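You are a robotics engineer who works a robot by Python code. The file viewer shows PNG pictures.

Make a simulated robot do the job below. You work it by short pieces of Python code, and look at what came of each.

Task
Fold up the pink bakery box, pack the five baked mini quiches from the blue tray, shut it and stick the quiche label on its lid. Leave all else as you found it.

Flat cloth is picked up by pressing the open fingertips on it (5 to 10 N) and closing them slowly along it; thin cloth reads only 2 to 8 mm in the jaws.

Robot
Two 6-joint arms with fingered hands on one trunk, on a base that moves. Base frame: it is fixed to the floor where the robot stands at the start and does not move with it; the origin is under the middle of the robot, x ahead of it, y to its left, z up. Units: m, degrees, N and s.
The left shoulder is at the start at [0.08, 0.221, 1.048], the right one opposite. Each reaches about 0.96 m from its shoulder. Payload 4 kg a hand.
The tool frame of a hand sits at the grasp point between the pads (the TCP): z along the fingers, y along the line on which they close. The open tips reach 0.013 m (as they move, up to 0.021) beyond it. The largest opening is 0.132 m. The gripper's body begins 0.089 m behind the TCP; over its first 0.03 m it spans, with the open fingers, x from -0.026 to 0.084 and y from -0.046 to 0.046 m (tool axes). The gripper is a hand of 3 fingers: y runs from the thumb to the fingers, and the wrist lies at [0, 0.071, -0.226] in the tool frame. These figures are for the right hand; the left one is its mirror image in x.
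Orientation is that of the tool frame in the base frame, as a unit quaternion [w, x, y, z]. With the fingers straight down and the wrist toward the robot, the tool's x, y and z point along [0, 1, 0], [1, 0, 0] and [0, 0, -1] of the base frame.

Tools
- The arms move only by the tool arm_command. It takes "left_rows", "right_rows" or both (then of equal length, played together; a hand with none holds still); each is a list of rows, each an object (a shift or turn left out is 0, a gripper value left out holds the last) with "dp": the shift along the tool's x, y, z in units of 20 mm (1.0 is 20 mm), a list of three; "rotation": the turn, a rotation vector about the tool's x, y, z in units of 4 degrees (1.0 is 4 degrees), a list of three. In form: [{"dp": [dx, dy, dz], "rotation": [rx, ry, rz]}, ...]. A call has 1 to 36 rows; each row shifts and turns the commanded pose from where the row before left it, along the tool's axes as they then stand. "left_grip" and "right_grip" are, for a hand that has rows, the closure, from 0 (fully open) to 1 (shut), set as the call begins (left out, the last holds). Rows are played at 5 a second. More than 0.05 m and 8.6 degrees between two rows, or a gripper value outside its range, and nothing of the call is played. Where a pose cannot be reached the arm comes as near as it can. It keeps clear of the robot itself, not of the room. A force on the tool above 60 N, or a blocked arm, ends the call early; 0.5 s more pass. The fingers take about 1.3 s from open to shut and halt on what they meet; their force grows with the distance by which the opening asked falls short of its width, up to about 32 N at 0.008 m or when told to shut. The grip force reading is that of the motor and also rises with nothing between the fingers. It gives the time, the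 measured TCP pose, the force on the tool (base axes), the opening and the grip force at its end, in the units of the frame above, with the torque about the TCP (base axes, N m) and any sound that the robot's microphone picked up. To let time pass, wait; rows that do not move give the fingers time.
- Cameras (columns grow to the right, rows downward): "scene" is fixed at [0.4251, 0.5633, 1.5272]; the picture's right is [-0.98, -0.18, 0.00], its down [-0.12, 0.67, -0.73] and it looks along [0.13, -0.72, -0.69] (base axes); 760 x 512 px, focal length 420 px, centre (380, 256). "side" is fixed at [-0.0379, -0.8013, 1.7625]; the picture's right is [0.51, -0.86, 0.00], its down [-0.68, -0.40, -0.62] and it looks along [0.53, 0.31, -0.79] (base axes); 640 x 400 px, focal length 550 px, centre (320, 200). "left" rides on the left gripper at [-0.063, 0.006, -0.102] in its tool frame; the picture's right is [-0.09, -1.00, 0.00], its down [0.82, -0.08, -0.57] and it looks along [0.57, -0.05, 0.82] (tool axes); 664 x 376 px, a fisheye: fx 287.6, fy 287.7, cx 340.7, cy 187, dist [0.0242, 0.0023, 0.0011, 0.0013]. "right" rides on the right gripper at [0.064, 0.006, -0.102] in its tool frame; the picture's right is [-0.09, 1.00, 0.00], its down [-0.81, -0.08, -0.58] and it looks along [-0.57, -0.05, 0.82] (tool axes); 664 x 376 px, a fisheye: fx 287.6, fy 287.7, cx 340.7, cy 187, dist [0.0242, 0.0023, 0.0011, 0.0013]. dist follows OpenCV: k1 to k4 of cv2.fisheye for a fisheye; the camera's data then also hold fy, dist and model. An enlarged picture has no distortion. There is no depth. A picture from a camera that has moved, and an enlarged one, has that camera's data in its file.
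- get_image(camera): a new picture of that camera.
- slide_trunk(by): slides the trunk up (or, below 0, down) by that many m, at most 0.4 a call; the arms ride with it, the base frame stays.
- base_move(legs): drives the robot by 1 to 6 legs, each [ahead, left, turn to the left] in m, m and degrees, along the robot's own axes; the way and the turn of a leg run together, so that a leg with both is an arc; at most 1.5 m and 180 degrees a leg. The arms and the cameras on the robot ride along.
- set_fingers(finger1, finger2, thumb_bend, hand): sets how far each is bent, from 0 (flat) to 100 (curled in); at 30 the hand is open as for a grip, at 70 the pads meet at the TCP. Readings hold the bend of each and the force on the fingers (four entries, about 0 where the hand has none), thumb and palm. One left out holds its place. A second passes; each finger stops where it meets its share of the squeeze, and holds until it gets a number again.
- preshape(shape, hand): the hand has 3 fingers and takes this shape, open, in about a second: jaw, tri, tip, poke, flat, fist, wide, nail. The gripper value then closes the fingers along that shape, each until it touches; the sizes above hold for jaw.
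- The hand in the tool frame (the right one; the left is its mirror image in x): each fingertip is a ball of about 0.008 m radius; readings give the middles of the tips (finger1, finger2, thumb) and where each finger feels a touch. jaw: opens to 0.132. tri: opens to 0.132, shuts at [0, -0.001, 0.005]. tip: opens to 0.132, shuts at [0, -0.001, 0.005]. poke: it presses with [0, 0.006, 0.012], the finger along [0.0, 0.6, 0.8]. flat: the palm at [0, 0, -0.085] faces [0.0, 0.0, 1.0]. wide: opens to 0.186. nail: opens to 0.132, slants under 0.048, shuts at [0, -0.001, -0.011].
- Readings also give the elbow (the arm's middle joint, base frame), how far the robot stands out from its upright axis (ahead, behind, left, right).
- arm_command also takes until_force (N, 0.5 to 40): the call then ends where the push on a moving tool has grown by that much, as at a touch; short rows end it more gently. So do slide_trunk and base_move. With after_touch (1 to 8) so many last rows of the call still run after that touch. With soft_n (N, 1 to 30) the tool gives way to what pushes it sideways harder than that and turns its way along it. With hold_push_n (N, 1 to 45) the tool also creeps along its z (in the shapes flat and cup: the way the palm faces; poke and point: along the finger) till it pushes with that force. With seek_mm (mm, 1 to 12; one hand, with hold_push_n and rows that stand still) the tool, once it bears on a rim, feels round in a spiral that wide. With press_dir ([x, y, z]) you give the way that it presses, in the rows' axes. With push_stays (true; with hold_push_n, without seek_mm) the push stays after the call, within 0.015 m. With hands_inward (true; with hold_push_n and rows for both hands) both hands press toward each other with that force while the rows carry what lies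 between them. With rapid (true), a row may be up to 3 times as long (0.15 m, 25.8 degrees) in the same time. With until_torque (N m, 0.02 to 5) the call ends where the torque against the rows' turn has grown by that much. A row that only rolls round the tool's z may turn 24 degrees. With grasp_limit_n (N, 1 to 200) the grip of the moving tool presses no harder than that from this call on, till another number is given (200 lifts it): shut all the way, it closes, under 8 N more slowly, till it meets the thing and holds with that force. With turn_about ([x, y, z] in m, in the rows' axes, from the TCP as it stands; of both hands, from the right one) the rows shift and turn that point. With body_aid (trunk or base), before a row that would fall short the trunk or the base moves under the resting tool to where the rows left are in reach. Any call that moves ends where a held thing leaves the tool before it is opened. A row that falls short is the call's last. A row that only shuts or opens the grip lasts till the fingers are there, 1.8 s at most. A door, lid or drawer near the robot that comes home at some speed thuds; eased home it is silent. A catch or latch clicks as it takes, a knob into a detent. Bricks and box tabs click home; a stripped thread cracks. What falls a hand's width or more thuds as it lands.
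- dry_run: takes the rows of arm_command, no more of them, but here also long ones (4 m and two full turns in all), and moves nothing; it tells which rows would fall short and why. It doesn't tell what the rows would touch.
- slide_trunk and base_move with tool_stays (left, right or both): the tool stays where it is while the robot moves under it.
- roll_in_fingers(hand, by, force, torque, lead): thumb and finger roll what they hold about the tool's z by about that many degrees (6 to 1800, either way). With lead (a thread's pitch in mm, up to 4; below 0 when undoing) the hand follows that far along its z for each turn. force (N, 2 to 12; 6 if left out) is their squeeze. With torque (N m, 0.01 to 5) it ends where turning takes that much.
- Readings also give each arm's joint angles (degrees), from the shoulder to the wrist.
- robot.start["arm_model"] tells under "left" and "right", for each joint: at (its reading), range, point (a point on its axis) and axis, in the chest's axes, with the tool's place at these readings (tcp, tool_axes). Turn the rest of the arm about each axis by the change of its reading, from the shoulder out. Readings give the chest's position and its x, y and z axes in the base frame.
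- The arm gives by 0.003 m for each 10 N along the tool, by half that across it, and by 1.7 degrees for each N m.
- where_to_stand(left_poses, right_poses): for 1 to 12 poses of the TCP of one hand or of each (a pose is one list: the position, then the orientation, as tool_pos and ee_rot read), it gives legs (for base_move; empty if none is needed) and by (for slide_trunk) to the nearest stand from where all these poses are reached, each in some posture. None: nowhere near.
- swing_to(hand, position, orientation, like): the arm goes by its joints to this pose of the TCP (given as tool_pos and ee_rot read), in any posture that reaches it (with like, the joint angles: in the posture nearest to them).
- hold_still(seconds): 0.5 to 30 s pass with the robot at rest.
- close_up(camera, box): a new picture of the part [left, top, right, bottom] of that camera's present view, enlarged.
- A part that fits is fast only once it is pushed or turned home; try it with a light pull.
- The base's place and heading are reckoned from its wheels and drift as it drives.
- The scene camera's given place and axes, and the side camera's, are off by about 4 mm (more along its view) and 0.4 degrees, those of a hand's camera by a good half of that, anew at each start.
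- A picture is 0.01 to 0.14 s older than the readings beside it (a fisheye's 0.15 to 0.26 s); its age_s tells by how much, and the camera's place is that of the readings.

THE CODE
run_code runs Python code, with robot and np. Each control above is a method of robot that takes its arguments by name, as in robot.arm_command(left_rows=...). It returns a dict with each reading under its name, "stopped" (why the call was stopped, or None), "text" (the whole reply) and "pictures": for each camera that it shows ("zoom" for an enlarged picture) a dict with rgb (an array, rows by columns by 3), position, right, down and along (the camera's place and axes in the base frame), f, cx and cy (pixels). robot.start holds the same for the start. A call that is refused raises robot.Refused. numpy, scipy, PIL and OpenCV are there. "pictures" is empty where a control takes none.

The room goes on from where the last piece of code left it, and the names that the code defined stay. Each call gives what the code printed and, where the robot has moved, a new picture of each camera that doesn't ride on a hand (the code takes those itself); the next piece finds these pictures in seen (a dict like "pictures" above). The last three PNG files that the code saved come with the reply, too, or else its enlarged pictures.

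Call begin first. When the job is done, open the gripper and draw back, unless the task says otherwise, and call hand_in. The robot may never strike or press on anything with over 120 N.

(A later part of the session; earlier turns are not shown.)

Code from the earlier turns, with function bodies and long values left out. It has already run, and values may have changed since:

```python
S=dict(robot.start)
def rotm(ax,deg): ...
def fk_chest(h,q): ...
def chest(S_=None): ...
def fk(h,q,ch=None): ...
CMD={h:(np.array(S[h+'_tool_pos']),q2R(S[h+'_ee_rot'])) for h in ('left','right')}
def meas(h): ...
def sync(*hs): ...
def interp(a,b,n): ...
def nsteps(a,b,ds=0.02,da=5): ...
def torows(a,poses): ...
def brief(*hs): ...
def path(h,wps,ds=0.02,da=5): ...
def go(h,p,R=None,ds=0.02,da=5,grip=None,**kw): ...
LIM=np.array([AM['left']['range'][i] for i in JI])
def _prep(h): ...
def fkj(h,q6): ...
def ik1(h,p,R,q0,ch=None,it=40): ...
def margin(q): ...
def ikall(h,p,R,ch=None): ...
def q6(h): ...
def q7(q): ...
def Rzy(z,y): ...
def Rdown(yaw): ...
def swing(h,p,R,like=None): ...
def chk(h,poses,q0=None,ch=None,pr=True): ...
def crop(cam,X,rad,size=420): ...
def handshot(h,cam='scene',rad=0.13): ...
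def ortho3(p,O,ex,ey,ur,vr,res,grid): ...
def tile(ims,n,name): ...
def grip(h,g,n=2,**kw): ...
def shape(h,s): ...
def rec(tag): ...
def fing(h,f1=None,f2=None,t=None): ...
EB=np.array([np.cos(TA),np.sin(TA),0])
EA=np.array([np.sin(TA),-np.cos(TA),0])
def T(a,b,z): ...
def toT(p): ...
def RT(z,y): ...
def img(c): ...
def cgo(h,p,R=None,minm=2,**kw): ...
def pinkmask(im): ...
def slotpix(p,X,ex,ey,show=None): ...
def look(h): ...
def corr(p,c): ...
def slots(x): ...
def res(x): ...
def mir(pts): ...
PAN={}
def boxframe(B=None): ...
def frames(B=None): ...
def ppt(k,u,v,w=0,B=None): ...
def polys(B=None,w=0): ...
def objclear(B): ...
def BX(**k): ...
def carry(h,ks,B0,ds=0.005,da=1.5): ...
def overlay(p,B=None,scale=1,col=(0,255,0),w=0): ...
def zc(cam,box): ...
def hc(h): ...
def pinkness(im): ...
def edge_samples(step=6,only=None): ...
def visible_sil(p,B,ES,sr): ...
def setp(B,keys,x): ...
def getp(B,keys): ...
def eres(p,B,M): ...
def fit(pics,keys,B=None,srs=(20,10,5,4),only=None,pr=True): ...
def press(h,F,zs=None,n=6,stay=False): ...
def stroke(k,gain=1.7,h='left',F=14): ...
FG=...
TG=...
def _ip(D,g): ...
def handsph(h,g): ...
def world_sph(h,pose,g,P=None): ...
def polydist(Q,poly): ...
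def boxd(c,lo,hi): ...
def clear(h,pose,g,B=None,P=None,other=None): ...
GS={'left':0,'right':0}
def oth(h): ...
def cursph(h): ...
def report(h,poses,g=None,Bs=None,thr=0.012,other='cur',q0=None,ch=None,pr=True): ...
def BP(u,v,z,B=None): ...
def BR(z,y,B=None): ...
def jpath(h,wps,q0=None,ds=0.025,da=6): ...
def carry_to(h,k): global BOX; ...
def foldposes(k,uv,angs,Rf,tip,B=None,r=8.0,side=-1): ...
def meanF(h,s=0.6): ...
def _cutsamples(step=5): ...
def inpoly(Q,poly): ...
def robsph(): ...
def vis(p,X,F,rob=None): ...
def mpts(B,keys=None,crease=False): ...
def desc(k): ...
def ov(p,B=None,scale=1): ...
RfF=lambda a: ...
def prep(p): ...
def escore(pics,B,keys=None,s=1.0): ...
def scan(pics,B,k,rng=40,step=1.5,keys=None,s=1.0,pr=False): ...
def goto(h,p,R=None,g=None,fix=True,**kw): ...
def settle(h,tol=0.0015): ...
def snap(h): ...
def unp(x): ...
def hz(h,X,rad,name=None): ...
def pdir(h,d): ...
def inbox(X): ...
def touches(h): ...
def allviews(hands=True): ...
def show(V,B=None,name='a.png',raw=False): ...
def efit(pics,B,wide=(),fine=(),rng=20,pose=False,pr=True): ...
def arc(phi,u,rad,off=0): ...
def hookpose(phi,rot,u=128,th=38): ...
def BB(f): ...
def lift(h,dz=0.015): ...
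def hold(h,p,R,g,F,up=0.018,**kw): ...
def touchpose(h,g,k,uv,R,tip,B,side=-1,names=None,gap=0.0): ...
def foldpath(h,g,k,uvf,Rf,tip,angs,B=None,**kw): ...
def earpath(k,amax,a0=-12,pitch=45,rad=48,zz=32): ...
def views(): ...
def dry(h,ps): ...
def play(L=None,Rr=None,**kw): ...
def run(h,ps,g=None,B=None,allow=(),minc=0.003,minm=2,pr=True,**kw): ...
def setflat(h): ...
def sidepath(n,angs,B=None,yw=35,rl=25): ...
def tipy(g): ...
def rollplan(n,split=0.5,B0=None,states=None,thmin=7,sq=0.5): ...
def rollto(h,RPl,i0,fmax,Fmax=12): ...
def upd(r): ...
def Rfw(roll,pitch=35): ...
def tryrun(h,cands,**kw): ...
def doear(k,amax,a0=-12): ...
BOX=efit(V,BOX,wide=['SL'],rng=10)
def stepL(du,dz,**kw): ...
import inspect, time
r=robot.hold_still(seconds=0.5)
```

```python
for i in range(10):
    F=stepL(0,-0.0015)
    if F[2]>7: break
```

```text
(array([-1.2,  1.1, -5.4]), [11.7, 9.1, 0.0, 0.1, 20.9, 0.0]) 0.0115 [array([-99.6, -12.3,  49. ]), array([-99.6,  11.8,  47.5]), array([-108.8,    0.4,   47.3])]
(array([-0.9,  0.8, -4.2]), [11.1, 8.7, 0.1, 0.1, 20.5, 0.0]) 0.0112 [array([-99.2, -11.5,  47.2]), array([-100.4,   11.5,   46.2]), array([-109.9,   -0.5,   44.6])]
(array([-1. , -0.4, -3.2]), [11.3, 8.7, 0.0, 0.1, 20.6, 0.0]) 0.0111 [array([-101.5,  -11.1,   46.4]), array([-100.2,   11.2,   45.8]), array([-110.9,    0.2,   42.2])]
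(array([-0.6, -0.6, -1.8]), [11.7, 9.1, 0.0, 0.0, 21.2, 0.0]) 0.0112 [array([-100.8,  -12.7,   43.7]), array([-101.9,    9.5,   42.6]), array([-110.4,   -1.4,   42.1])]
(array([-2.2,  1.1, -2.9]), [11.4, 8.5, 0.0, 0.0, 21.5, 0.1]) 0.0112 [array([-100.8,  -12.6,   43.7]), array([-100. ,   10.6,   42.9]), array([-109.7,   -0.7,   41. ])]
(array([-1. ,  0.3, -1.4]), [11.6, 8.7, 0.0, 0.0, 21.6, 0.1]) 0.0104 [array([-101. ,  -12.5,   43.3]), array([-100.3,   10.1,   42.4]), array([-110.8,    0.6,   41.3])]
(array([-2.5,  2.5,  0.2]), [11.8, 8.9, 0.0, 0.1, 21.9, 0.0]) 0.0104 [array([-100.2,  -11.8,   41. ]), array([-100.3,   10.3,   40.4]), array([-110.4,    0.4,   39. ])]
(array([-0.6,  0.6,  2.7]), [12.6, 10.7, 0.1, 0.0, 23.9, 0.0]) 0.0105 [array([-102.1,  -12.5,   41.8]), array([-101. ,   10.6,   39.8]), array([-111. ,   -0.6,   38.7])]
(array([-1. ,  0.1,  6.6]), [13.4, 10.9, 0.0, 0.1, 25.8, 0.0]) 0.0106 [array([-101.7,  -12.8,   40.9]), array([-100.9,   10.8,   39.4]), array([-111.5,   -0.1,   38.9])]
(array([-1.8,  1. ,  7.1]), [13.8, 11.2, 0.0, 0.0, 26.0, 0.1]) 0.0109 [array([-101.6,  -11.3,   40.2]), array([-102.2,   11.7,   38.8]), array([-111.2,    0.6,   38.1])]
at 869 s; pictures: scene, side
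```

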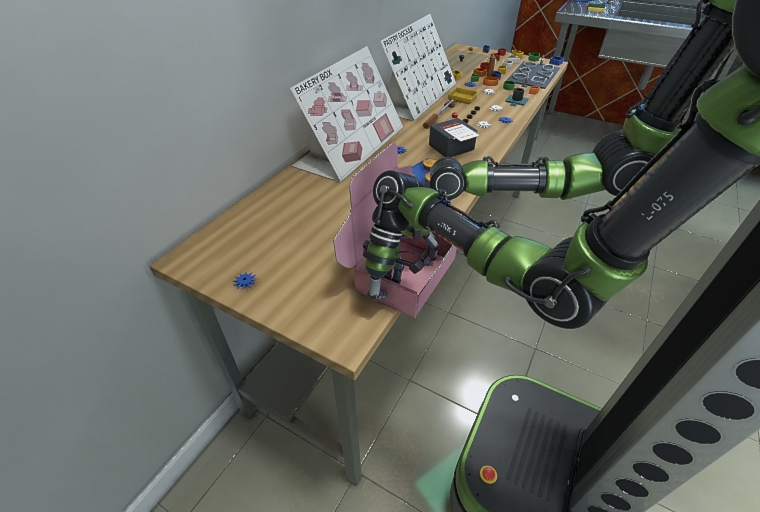

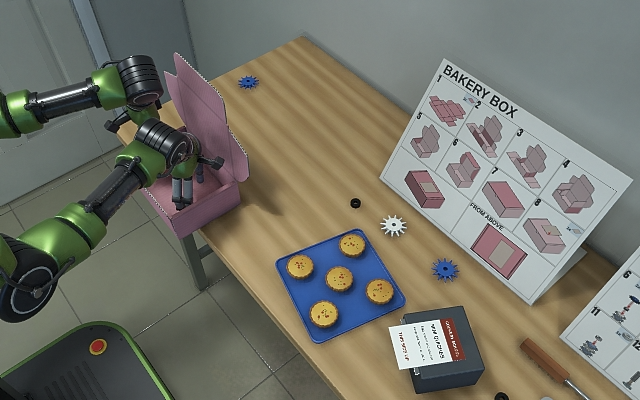

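```python
F=stepL(0,-0.001)
F=stepL(0,0.002)
r=grip('left',0.86,n=4); print(S['left_width'],S['left_finger forces'])
r=grip('left',0.8,n=4); GS['left']=0.8; print(S['left_width'],S['left_finger forces'],touches('left'))
print(meanF('left'))
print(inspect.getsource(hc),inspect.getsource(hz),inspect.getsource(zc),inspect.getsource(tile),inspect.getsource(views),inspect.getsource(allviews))
```

```text
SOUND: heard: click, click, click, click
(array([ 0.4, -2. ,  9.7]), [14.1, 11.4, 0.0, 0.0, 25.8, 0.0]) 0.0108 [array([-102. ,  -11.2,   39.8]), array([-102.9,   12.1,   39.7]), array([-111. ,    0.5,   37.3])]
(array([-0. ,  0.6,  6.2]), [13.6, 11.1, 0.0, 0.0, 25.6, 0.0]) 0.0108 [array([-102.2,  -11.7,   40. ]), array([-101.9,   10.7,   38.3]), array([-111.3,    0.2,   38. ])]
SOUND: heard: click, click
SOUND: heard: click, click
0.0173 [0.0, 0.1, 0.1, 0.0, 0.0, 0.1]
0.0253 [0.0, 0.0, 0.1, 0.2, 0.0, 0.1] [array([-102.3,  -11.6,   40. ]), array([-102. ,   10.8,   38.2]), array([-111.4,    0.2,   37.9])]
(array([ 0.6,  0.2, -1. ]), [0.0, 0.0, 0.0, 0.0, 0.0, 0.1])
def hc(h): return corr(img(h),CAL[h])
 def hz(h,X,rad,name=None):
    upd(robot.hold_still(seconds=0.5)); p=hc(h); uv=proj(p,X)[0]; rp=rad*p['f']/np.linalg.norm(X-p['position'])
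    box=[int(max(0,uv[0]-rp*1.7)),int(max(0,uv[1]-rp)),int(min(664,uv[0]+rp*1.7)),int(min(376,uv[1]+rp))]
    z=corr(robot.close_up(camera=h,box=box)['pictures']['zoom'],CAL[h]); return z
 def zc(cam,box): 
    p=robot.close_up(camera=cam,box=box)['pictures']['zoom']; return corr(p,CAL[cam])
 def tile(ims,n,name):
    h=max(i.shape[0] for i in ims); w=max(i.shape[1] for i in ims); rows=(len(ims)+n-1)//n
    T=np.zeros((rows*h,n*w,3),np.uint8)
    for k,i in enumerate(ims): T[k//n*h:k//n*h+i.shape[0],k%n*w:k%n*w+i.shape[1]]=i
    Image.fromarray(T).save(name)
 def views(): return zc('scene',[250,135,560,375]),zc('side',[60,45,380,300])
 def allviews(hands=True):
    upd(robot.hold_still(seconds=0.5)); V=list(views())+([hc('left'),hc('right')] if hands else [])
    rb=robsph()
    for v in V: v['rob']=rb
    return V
at 876 s; pictures: scene, side
```

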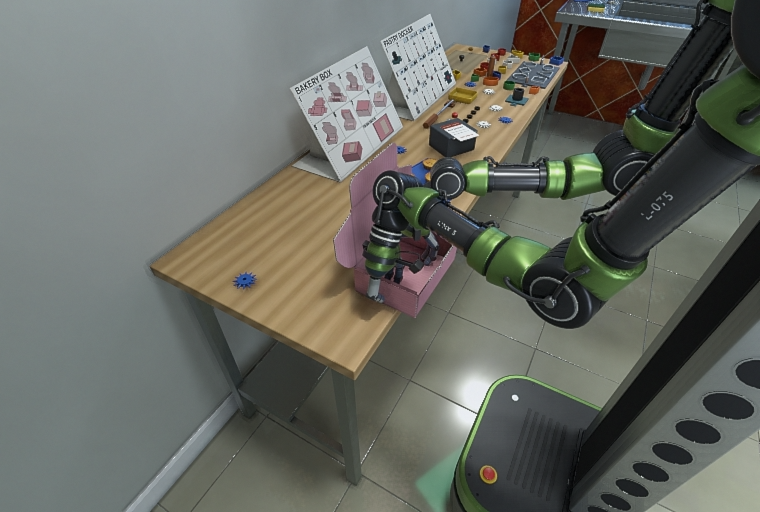

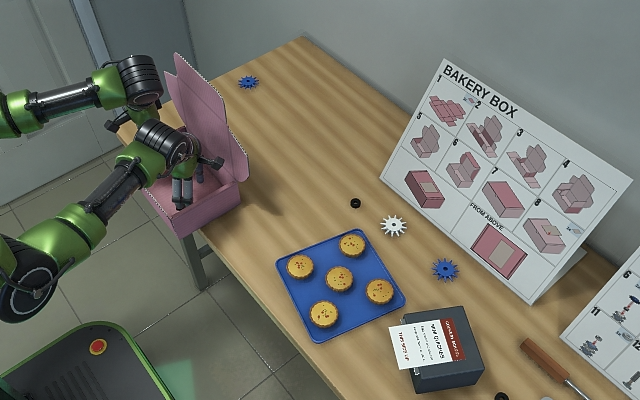

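```python
for k in('SL','TL','IL','eBL','eFL'): BOX['ang'][k]=90
Rl=boxframe()[1]@rotm([1,0,0],15)@rotm([0,1,0],-15)@Rzy([0,0,-1],[1,0,0])
p0=CMD['left'][0]
print(inbox(p0))
cands=[path('left',[(p0+[0,0,0.02],CMD['left'][1]),(BP(-106,0,100),Rl),(BP(-115,-5,140),Rl)],ds=0.01),
       path('left',[(BP(-106,0,100),Rl),(BP(-115,-5,140),Rl)],ds=0.01)]
tryrun('left',cands,g=0.8,allow=('SL','TL','IL','eBL','eFL'))
V=allviews()
tile([V[2]['rgb'],V[3]['rgb']],2,'h.png')
```

```text
[-106.     0.    36.2]
left worst margin 12.1 end q [ -15.   -2.  111.  -28. -100.  -80.] min elbow z 1.092 min wrist z 1.082 min|q5| 95
   n=12 maxdq=4 near: {'eBL': '11 f2_tip @0', 'eFL': '11 f1_tip @0', 'SL': '9 th_tip @4', 'TL': '8 f2_tip @3', 'IL': '8 f1_tip @0'}
at 879 s; pictures: scene, side, h.png
```

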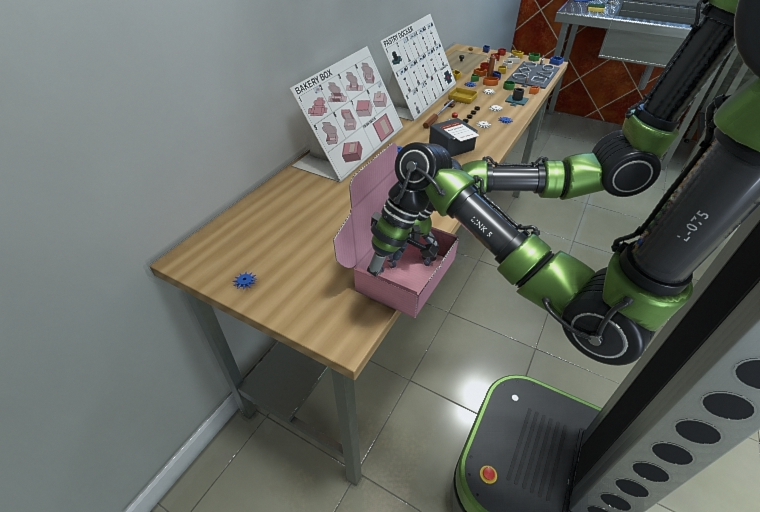

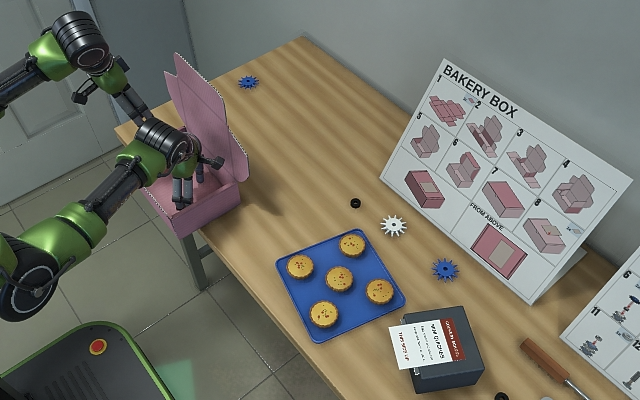

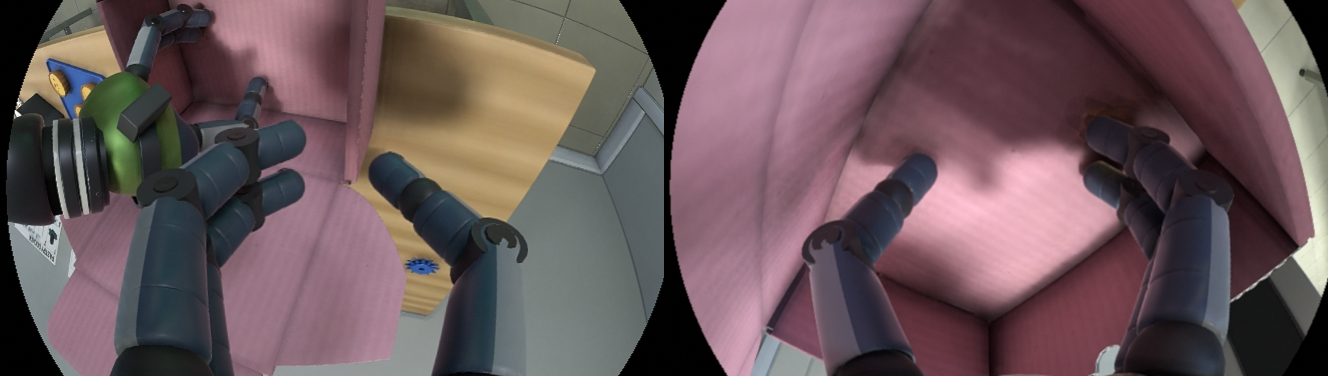

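```python
print(PAN['dR']); print(PAN['tuck']); print(PAN['lid']); print(PAN['SR'],PAN['TR'],PAN['IR'],PAN['eBR'])
lift('right',0.02)
brief()
```

```text
('lid', (96, 0), (0, -1), [(97, 152.5), (108, 154), (120, 161), (133, 173), (147, 192), (161, 215), (161, 270), (97, 292)])
('lid', (0, 298), (1, 0), [(-93, 298), (93, 298), (93, 345), (91, 354), (86, 361), (79, 365), (71, 366), (-71, 366), (-79, 365), (-86, 361), (-91, 354), (-93, 345)])
('B', (0, 149.7), (1, 0), [(-97, 149.7), (97, 149.7), (97, 298), (-97, 298)])
('base', (108, 0), (0, -1), [(108, -77.5), (182, -77.5), (182, 77.5), (108, 77.5)]) ('SR', (182, 0), (0, -1), [(182, -73.5), (189, -73.5), (189, 73.5), (182, 73.5)]) ('TR', (189, 0), (0, -1), [(189, -73.5), (259.5, -70.5), (259.5, -54), (263, -53), (263, -28), (259.5, -27), (259.5, 27), (263, 28), (263, 53), (259.5, 54), (259.5, 70.5), (189, 73.5)]) ('B', (104.5, 0), (0, -1), [(104.5, 79.5), (174, 79.5), (177, 82.5), (177, 132), (153, 143.5), (104.5, 147.5)])
left p [ 0.5169 -0.0381  0.9451] err mm [-0.5 -0.5  2.3] aerr 0.6 F [-1.0, -0.1, -0.1] w 0.0253 ff [0.1, 0.1, 0.0, 0.0, 0.0, 0.0] q [-15.2, -1.8, 0.0, 112.2, -28.5, -100.6, -81.1]
right p [ 0.4777 -0.1805  0.8259] err mm [  1.1  -2.3 -11.8] aerr 0.3 F [0.2, 0.2, 0.3] w 0.0668 ff [0.1, 0.1, 0.1, 0.0, 0.1, 0.1] q [-24.0, 2.9, 0.0, 86.3, 14.2, -51.3, 157.7]
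at 880 s; pictures: scene, side
```

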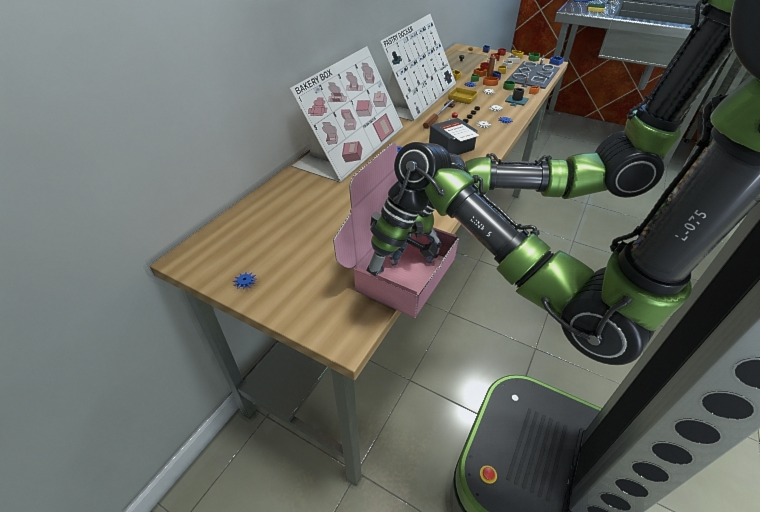

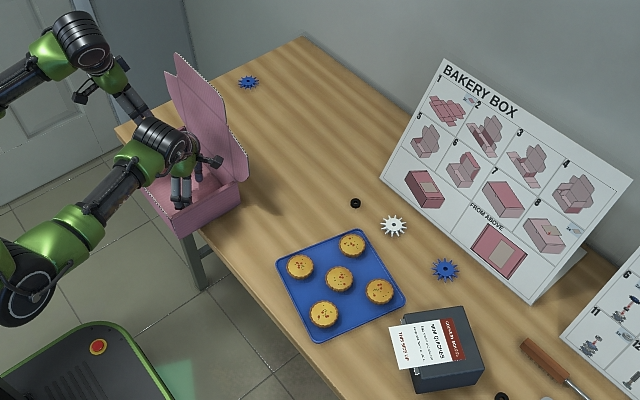

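```python
upd(robot.slide_trunk(by=0.10)); sync(); brief()
print(S['chest position'],S['trunk travel left (down, up)'])
V=allviews()
BOX=efit(V,BOX,fine=('F','B','lid','dR','dL','tuck'),pose=True)
show(V,BOX,'a.png'); show(V,BOX,'b.png',raw=True)
```

```text
left p [ 0.5196 -0.0385  1.0446] err mm [0. 0. 0.] aerr 0.0 F [-0.2, -0.3, 0.1] w 0.0253 ff [0.0, 0.0, 0.0, 0.0, 0.0, 0.1] q [-15.1, -1.7, 0.0, 112.1, -28.5, -100.7, -81.2]
right p [ 0.4772 -0.1795  0.9244] err mm [0. 0. 0.] aerr 0.0 F [-0.5, 0.4, -0.5] w 0.0667 ff [0.0, 0.0, 0.0, 0.0, 0.0, 0.1] q [-24.1, 3.0, 0.0, 86.3, 14.1, -51.4, 157.8]
[0.0123, -0.0032, 1.5668] [-0.82, 0.02]
efit {'a': 295.0, 'b': 32.9, 'yaw': -1.5, 'F': 87.9, 'B': 87.9, 'lid': 0.6, 'dR': 0.3, 'dL': -0.4, 'tuck': -3.7}
at 883 s; pictures: scene, side, a.png, b.png
```

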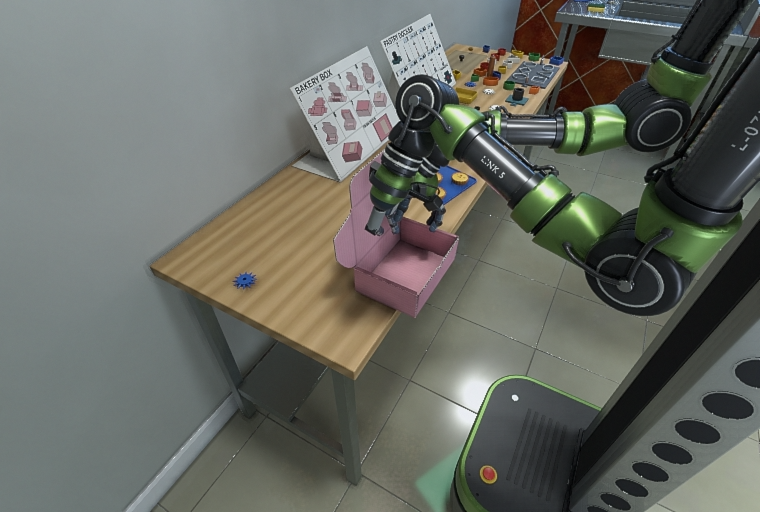

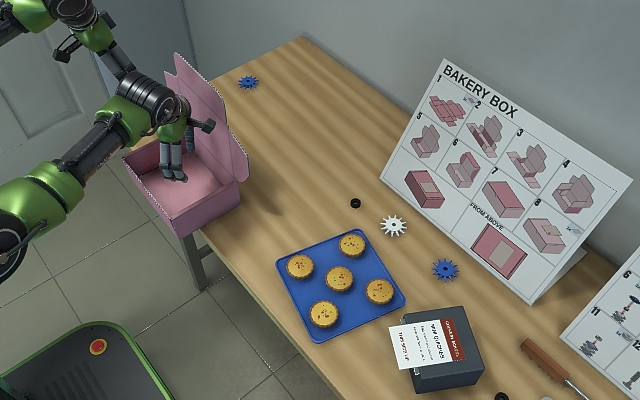

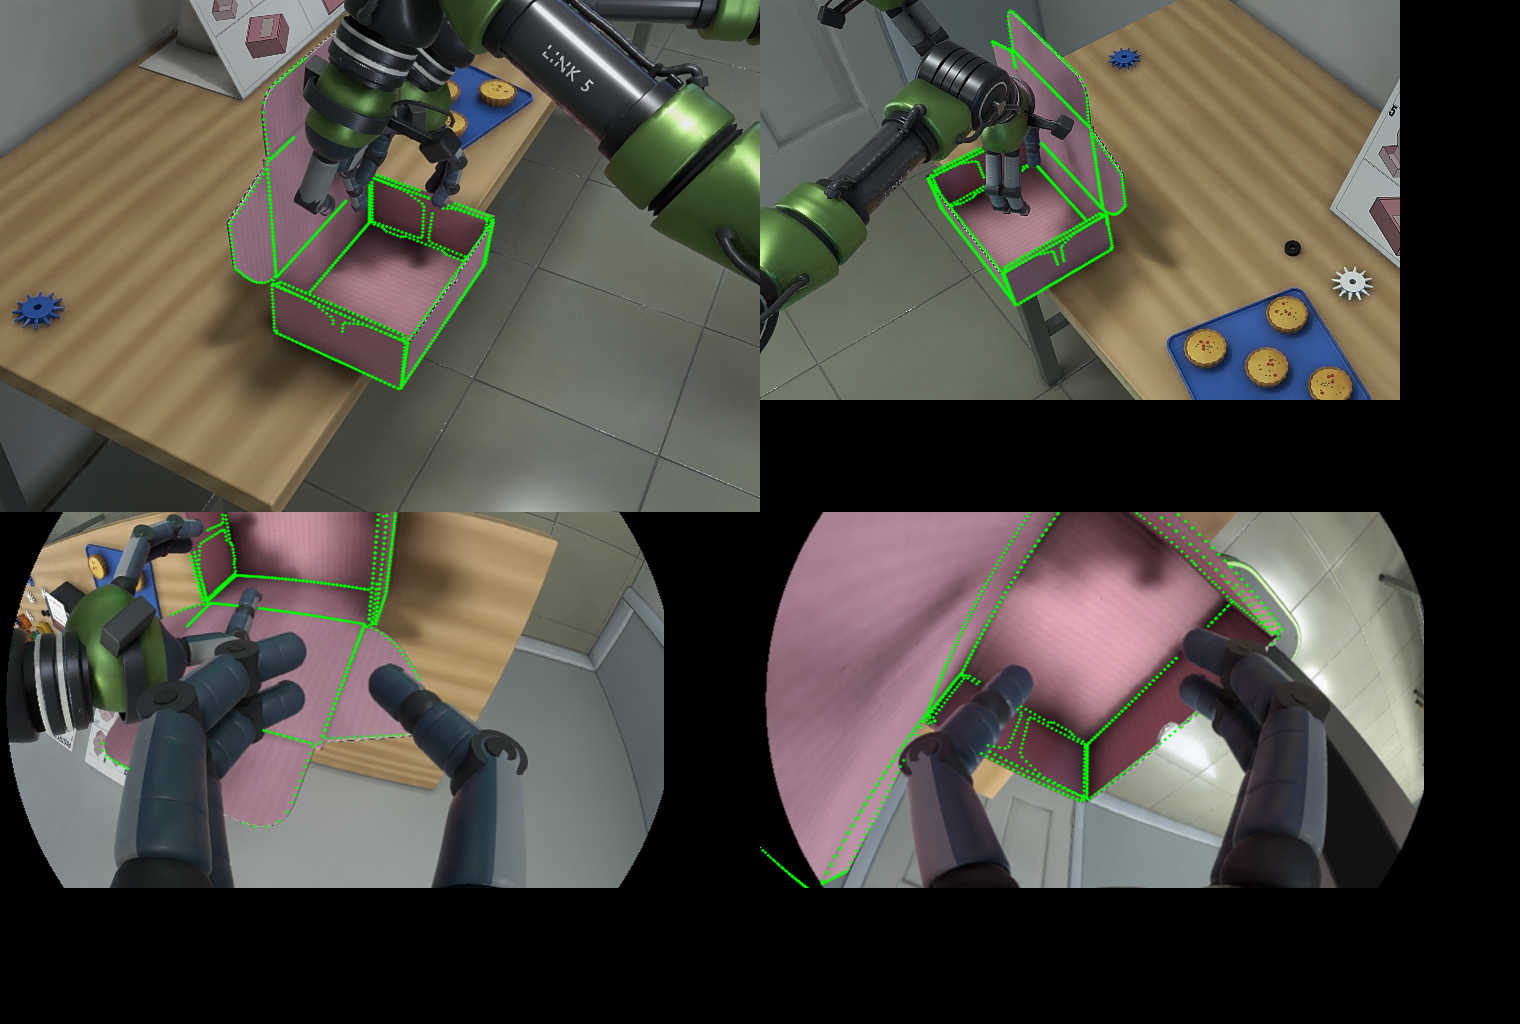

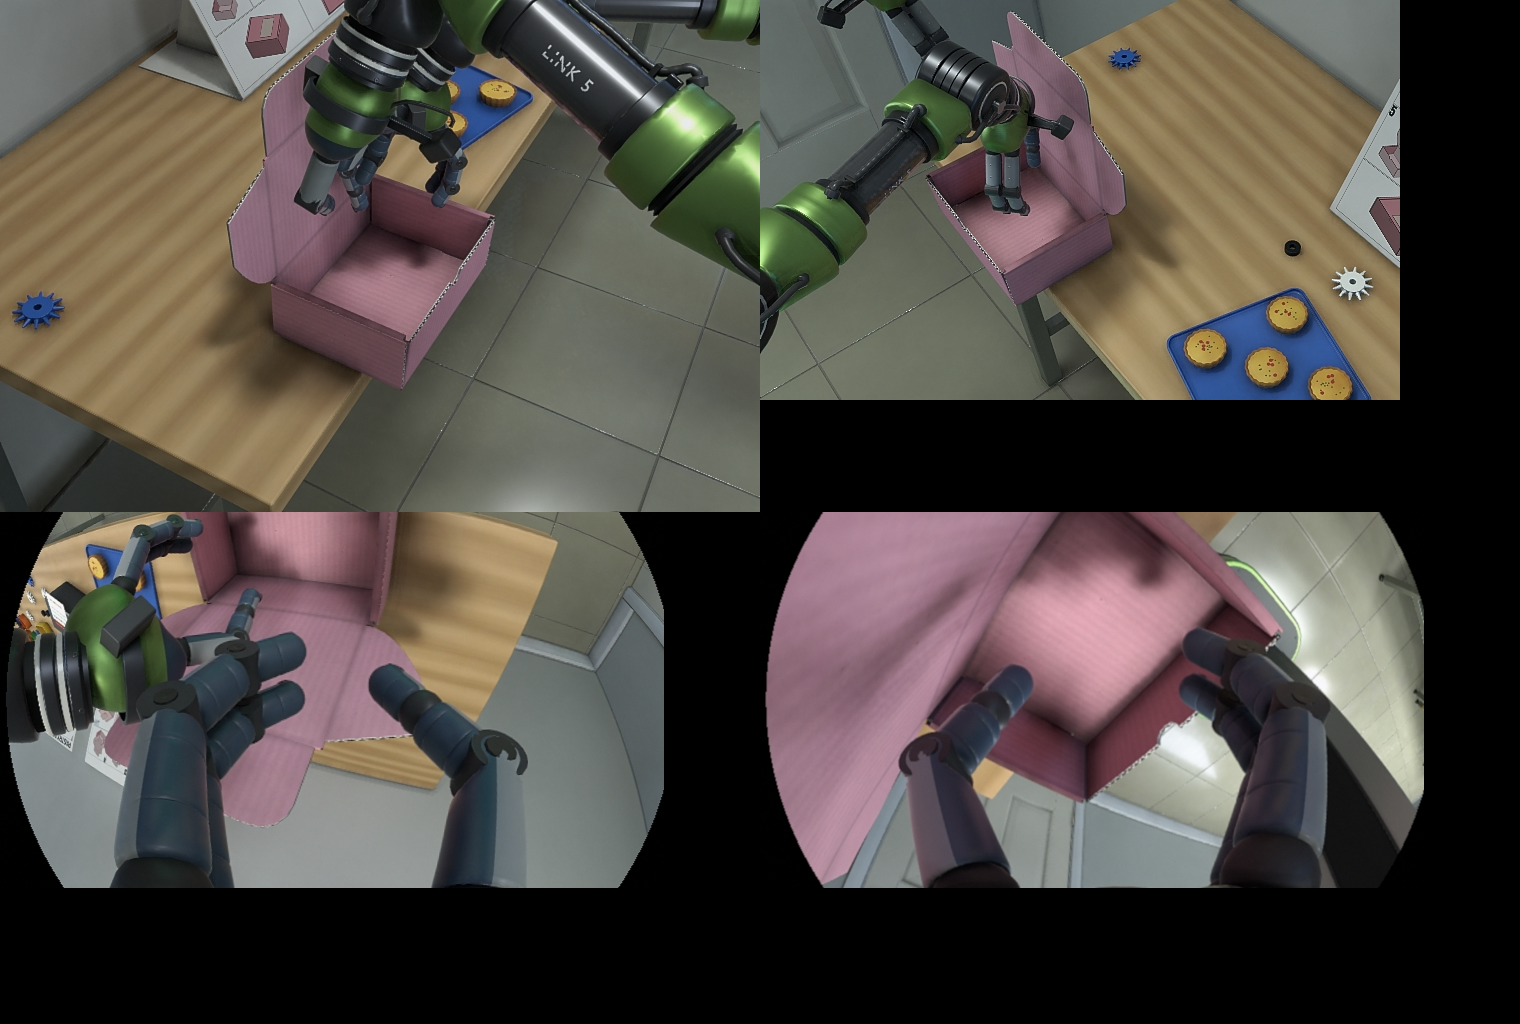

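```python
z1=zc('scene',[360,205,470,290]); z2=zc('side',[115,130,245,240]); z3=hz('right',BP(-100,0,20),0.07); z4=hz('left',BP(100,10,20),0.07)
tile([z1['rgb'],z2['rgb'],z3['rgb'],z4['rgb']],2,'a.png')
```

```text
at 884 s; pictures: scene, side, a.png
```

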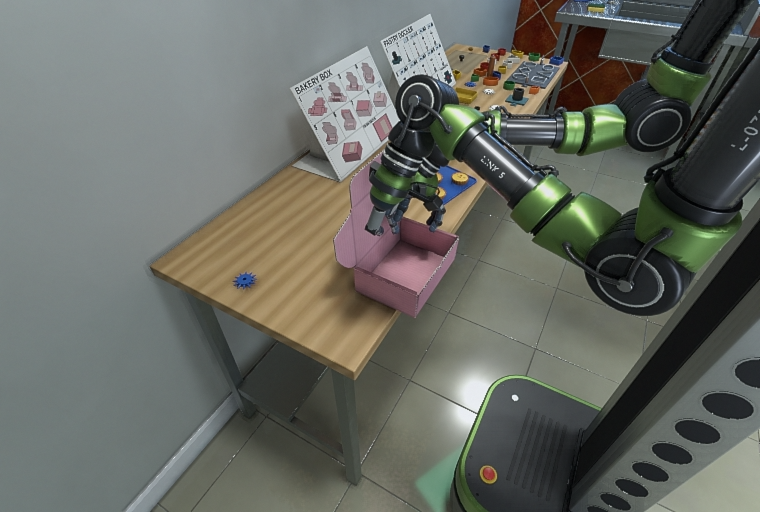

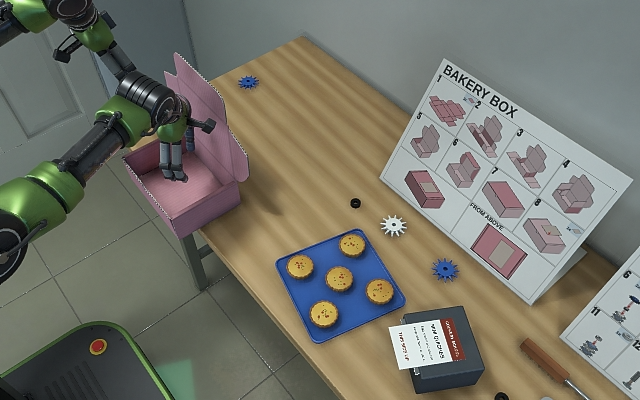

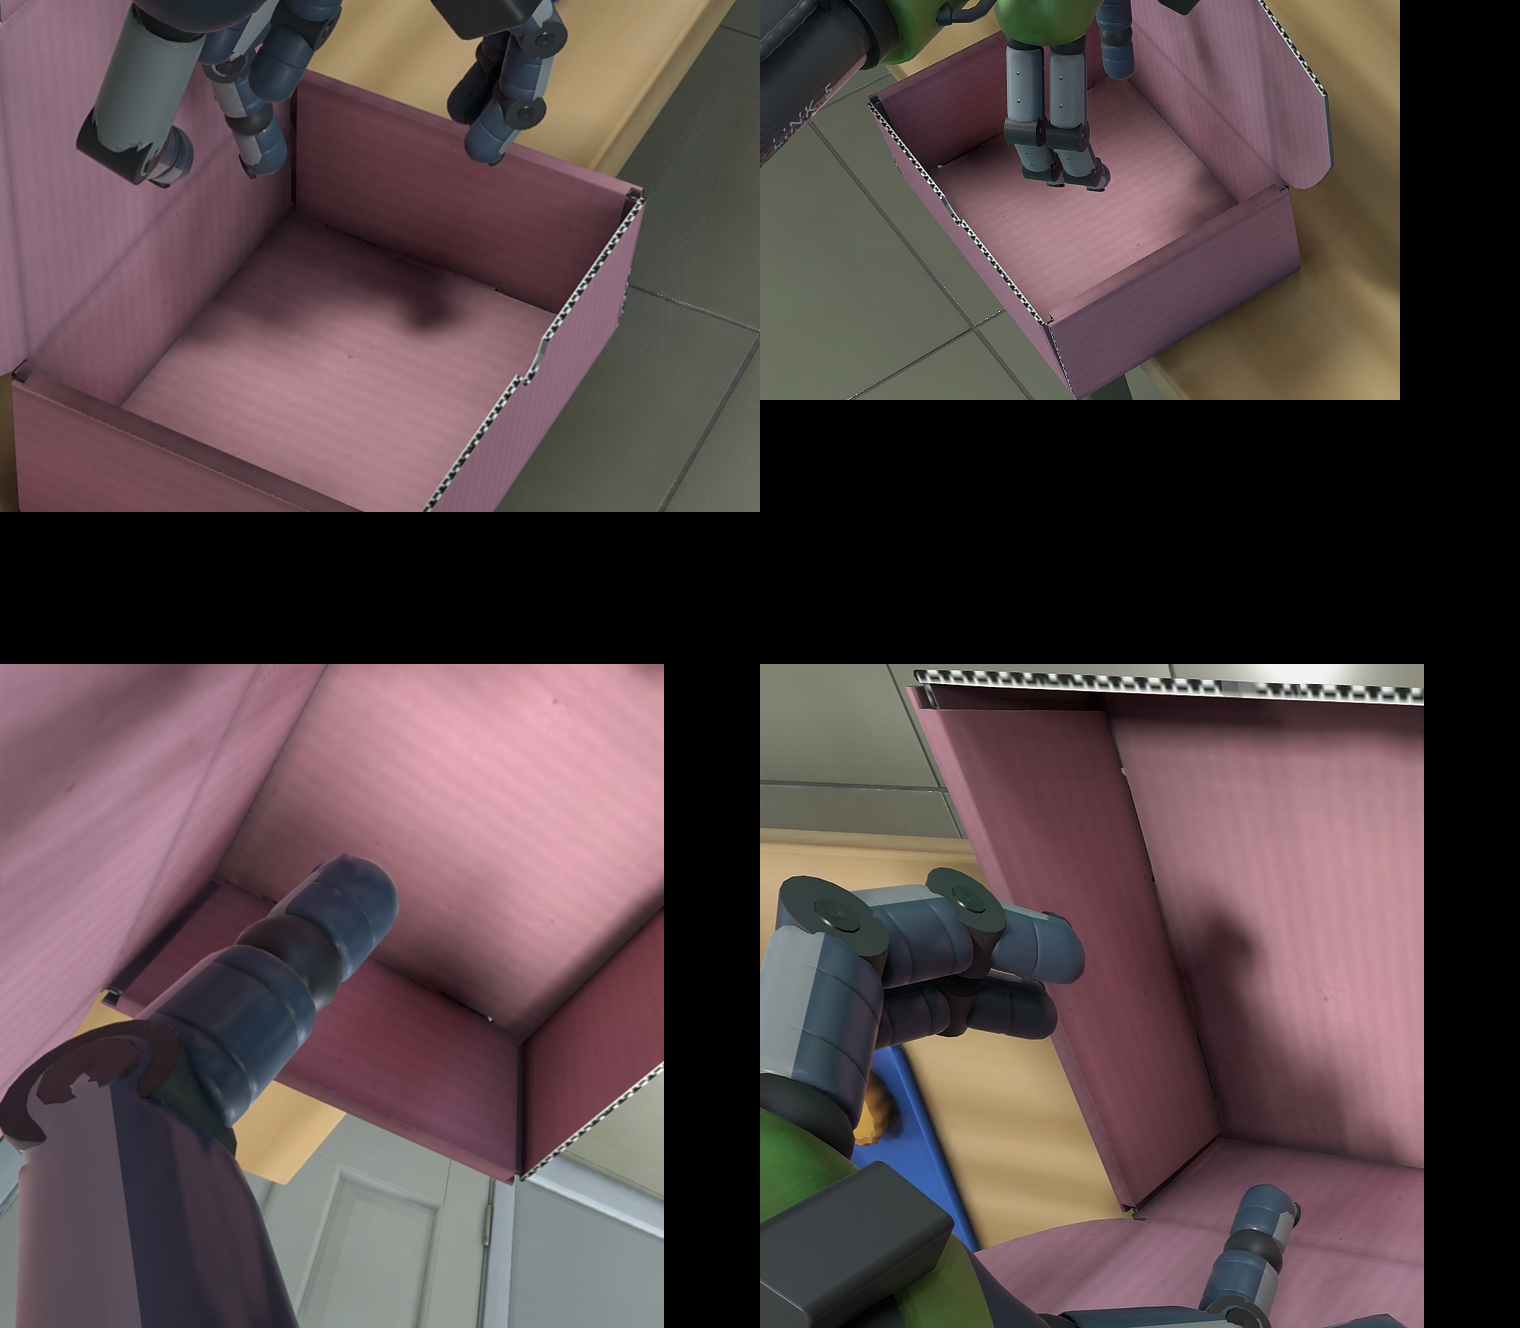

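```python
print(FG,TG,LIM)
BOX['ang'].update(lid=0,dR=0,dL=0,tuck=0,F=88,B=88)
B1=BX(b=0.115,yaw=0,lid=-20)
c,C=chest()
def chz(z,fw=0,lf=0): return (np.array([c[0],c[1],z])+fw*EB-lf*EA,C)
def pq(lbl,h,p,R,chs):
    print(lbl,[[ (np.round(o[0]).astype(int).tolist(),int(o[1])) for o in ikall(h,p,R,ch)[:1]] for ch in chs])
chs=[chz(1.47),chz(1.40,0.06),chz(1.47,0.10)]
for yaw in(0,25,50):
  for dn in (15,35):
    R=boxframe(B1)[1]@rotm([0,0,1],yaw)@rotm([0,1,0],dn)@Rzy([1,0,0],[0,0,1])
    pq('Lpush y%d d%d'%(yaw,dn),'left',BP(-150,100,120,B1),R,chs)
    pq('   end','left',BP(-80,45,130,B1),R,chs)
R=BR([0,0,-1],[1,0,0],B1); pq('Rhold','right',BP(20,0,13,B1),R,chs)
R=boxframe(B1)[1]@rotm([1,0,0],25)@Rzy([0,0,-1],[1,0,0]); pq('Rpinch','right',BP(105,-30,45,B1),R,chs); pq('Rpinch0','right',BP(105,-30,45),R,chs)
for th in(5,40,80,110):
    R=boxframe(B1)[1]@rotm([1,0,0],th)@Rzy([0,0,-1],[0,1,0]); pq('Ltuck %d'%th,'left',BP(-20,130,215,B1),R,chs)
```

```text
{0: [(0.061, -0.043), (0.072, -0.011), (0.074, 0.005)], 0.5: [(0.059, -0.042), (0.055, -0.008), (0.041, 0.005)], 0.9: [(0.045, -0.036), (0.031, -0.004), (0.015, 0.005)], 1: [(0.038, -0.034), (0.022, -0.004), (0.005, 0.004)]} {0: [(-0.06, -0.045), (-0.07, -0.014), (-0.075, 0.004)], 0.5: [(-0.06, -0.045), (-0.048, -0.014), (-0.042, 0.004)], 0.9: [(-0.046, -0.038), (-0.026, -0.012), (-0.015, 0.004)], 1: [(-0.038, -0.037), (-0.015, -0.014), (-0.004, 0.002)]} [[-107.  107.]
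 [ -66.  124.]
 [   2.  147.]
 [-164.  164.]
 [-115.  115.]
 [-172.  172.]]
Lpush y0 d15 [[], [([15, 28, 61, 34, -99, -103], 16)], [([17, 23, 58, 33, -92, -109], 23)]]
   end [[([8, 29, 50, 35, -86, -103], 29)], [([9, 16, 82, 35, -102, -93], 13)], [([10, 10, 78, 34, -94, -99], 20)]]
Lpush y0 d35 [[([9, 40, 39, 15, -82, -101], 32)], [([10, 26, 75, 15, -103, -96], 11)], [([10, 19, 74, 15, -96, -99], 19)]]
   end [[([2, 26, 66, 15, -92, -92], 22)], [([2, 16, 91, 16, -108, -88], 7)], [([3, 9, 90, 15, -99, -90], 15)]]
Lpush y25 d15 [[([14, 26, 54, 35, -75, -87], 39)], [([16, 13, 84, 34, -91, -78], 24)], [([17, 8, 79, 35, -83, -85], 31)]]
   end [[([7, 13, 75, 34, -78, -77], 37)], [([8, 3, 99, 33, -90, -70], 24)], [([9, -3, 94, 34, -82, -77], 33)]]
Lpush y25 d35 [[([8, 26, 64, 14, -86, -74], 29)], [([9, 16, 90, 15, -102, -71], 13)], [([10, 9, 88, 14, -93, -74], 21)]]
   end [[([1, 15, 82, 14, -90, -65], 24)], [([1, 7, 104, 14, -104, -62], 10)], [([1, 0, 101, 14, -94, -64], 20)]]
Lpush y50 d15 [[([10, 11, 75, 29, -65, -57], 49)], [([11, 1, 99, 27, -78, -51], 36)], [([12, -5, 94, 29, -69, -58], 46)]]
   end [[([1, 1, 89, 24, -65, -46], 50)], [([1, -8, 111, 23, -76, -41], 36)], [([1, -14, 104, 25, -64, -47], 42)]]
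Lpush y50 d35 [[([5, 16, 78, 10, -84, -45], 31)], [([5, 8, 101, 11, -98, -43], 16)], [([6, 1, 98, 11, -88, -45], 26)]]
   end [[([-4, 7, 92, 9, -87, -35], 28)], [([-5, 0, 112, 9, -100, -33], 15)], [([-5, -8, 109, 8, -88, -34], 26)]]
Rhold [[([-17, 24, 55, 41, -71, 96], 44)], [([-19, 12, 84, 38, -83, 108], 31)], [([-21, 7, 79, 39, -74, 103], 41)]]
Rpinch [[([-10, -1, 90, 40, -64, 80], 50)], [([-11, -10, 111, 37, -72, 90], 36)], [([-13, -16, 104, 39, -61, 83], 42)]]
Rpinch0 [[([-13, -13, 102, 39, -62, 83], 44)], [([-16, -23, 121, 35, -68, 92], 25)], [([-19, -28, 113, 38, -55, 86], 34)]]
Ltuck 5 [[], [([-17, 48, 60, 15, -141, 26], -25)], [([-18, 39, 66, 15, -137, 26], -22)]]
Ltuck 40 [[([-19, 31, 76, 0, -108, 19], 7)], [([-21, 26, 97, 0, -123, 21], -8)], [([-23, 17, 99, 0, -116, 23], 0)]]
Ltuck 80 [[([-24, 11, 88, -17, -63, 27], 52)], [([-27, 5, 108, -18, -77, 26], 38)], [([-30, -2, 104, -21, -67, 32], 42)]]
Ltuck 110 [[([-25, 10, 70, -66, -26, 72], 67)], [([-29, -1, 94, -50, -37, 54], 52)], [([-32, -4, 86, -66, -34, 74], 60)]]
at 884 s; pictures: none, as the robot has not moved
```

```python
Rp=boxframe()[1]@rotm([1,0,0],25)@Rzy([0,0,-1],[1,0,0])
B1=BX(b=0.115,yaw=0)
chs=[chz(1.567),chz(1.567,0.05),chz(1.53,0.05)]
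pq('Rpinch','right',BP(105,-25,45,B1),boxframe(B1)[1]@rotm([1,0,0],25)@Rzy([0,0,-1],[1,0,0]),chs)
for th,v,z in((35,82,243),(40,82,243),(70,100,235),(110,140,215)):
    R=boxframe(B1)[1]@rotm([1,0,0],th)@Rzy([0,0,-1],[0,1,0]); pq('Ltuck %d'%th,'left',BP(-30,v,z,B1),R,chs)
ps=path('right',[(BP(70,-15,125),Rp),(BP(105,-30,105),Rp)])
run('right',ps,0.75); settle('right')
goto('right',BP(105,-25,45),Rp,ds=0.012,pr=True)
brief('right')
```

```text
Rpinch [[([-10, 5, 67, 48, -51, 66], 63)], [([-11, -3, 76, 47, -51, 68], 62)], [([-11, -6, 85, 44, -56, 74], 59)]]
Ltuck 35 [[([-19, 25, 76, 2, -106, 19], 9)], [([-21, 17, 88, 2, -110, 21], 5)], [([-21, 18, 92, 2, -115, 22], 0)]]
Ltuck 40 [[([-20, 22, 80, 0, -102, 20], 13)], [([-22, 14, 91, 0, -105, 22], 10)], [([-22, 15, 95, 0, -111, 22], 4)]]
Ltuck 70 [[([-23, 9, 83, -13, -65, 26], 49)], [([-26, 2, 92, -14, -67, 28], 47)], [([-26, 2, 98, -13, -73, 27], 41)]]
Ltuck 110 [[([-23, 22, 33, -119, -25, 130], 31)], [([-26, 11, 50, -104, -26, 116], 48)], [([-26, 7, 63, -86, -25, 96], 60)]]
right worst margin 20.5 end q [-13. -12.  95.  41. -56.  80.] min elbow z 1.191 min wrist z 1.112 min|q5| 50
   n=14 maxdq=7 near: {}
right worst margin 54.1 end q [-13.  -9.  81.  46. -49.  71.] min elbow z 1.191 min wrist z 1.052 min|q5| 49
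   n=6 maxdq=3 near: {'TR': '12 th_tip @2', 'IR': '12 th_tip @5'}
right p [ 0.4213 -0.2373  0.8481] err mm [1.2 0.2 0.2] aerr 0.3 F [-0.6, 0.0, -0.5] w 0.034 ff [0.0, 0.0, 0.1, 0.1, 0.0, 0.0] q [-13.1, -9.1, 0.0, 82.1, 45.9, -49.0, 71.5]
at 889 s; pictures: scene, side
```

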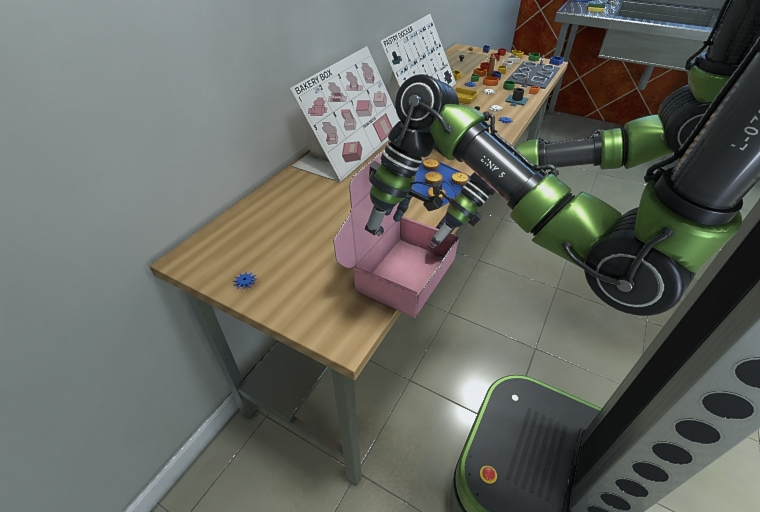

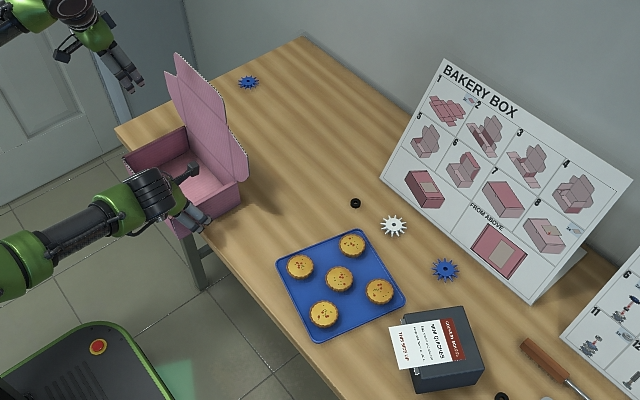

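```python
grip('right',1.0,n=5,grasp_limit_n=18); GS['right']=1.0
print(meanF('right'),S['right_width'],touches('right'))
B1=BX(b=0.115,yaw=0)
tg=(BP(105,-25,45.5,B1),boxframe(B1)[1]@rotm([1,0,0],25)@Rzy([0,0,-1],[1,0,0]))
play(Rr=path('right',[tg],ds=0.008)); BOX=B1
print(meanF('right'),S['right_width'])
V=allviews()
BOX=efit(V,BOX,fine=('F','B','lid','dR','dL','tuck'),pose=True)
show(V,BOX,'a.png')
```

```text
(array([ 0.3, -0.5, -0.2]), [8.7, 7.4, 0.0, 0.1, 15.8, 0.1]) 0.0083 [array([106.5, -12.3,  45.3]), array([106.5, -34. ,  36.5]), array([ 97.3, -23.2,  42.7])]
(array([-0.1, -0.3,  0.9]), [7.6, 8.8, 0.1, 0.0, 16.6, 0.1]) 0.0084
efit {'a': 294.9, 'b': 111.9, 'yaw': 1.9, 'F': 87.4, 'B': 87.1, 'lid': 0.4, 'dR': 1.2, 'dL': -0.8, 'tuck': -0.5}
at 895 s; pictures: scene, side, a.png
```

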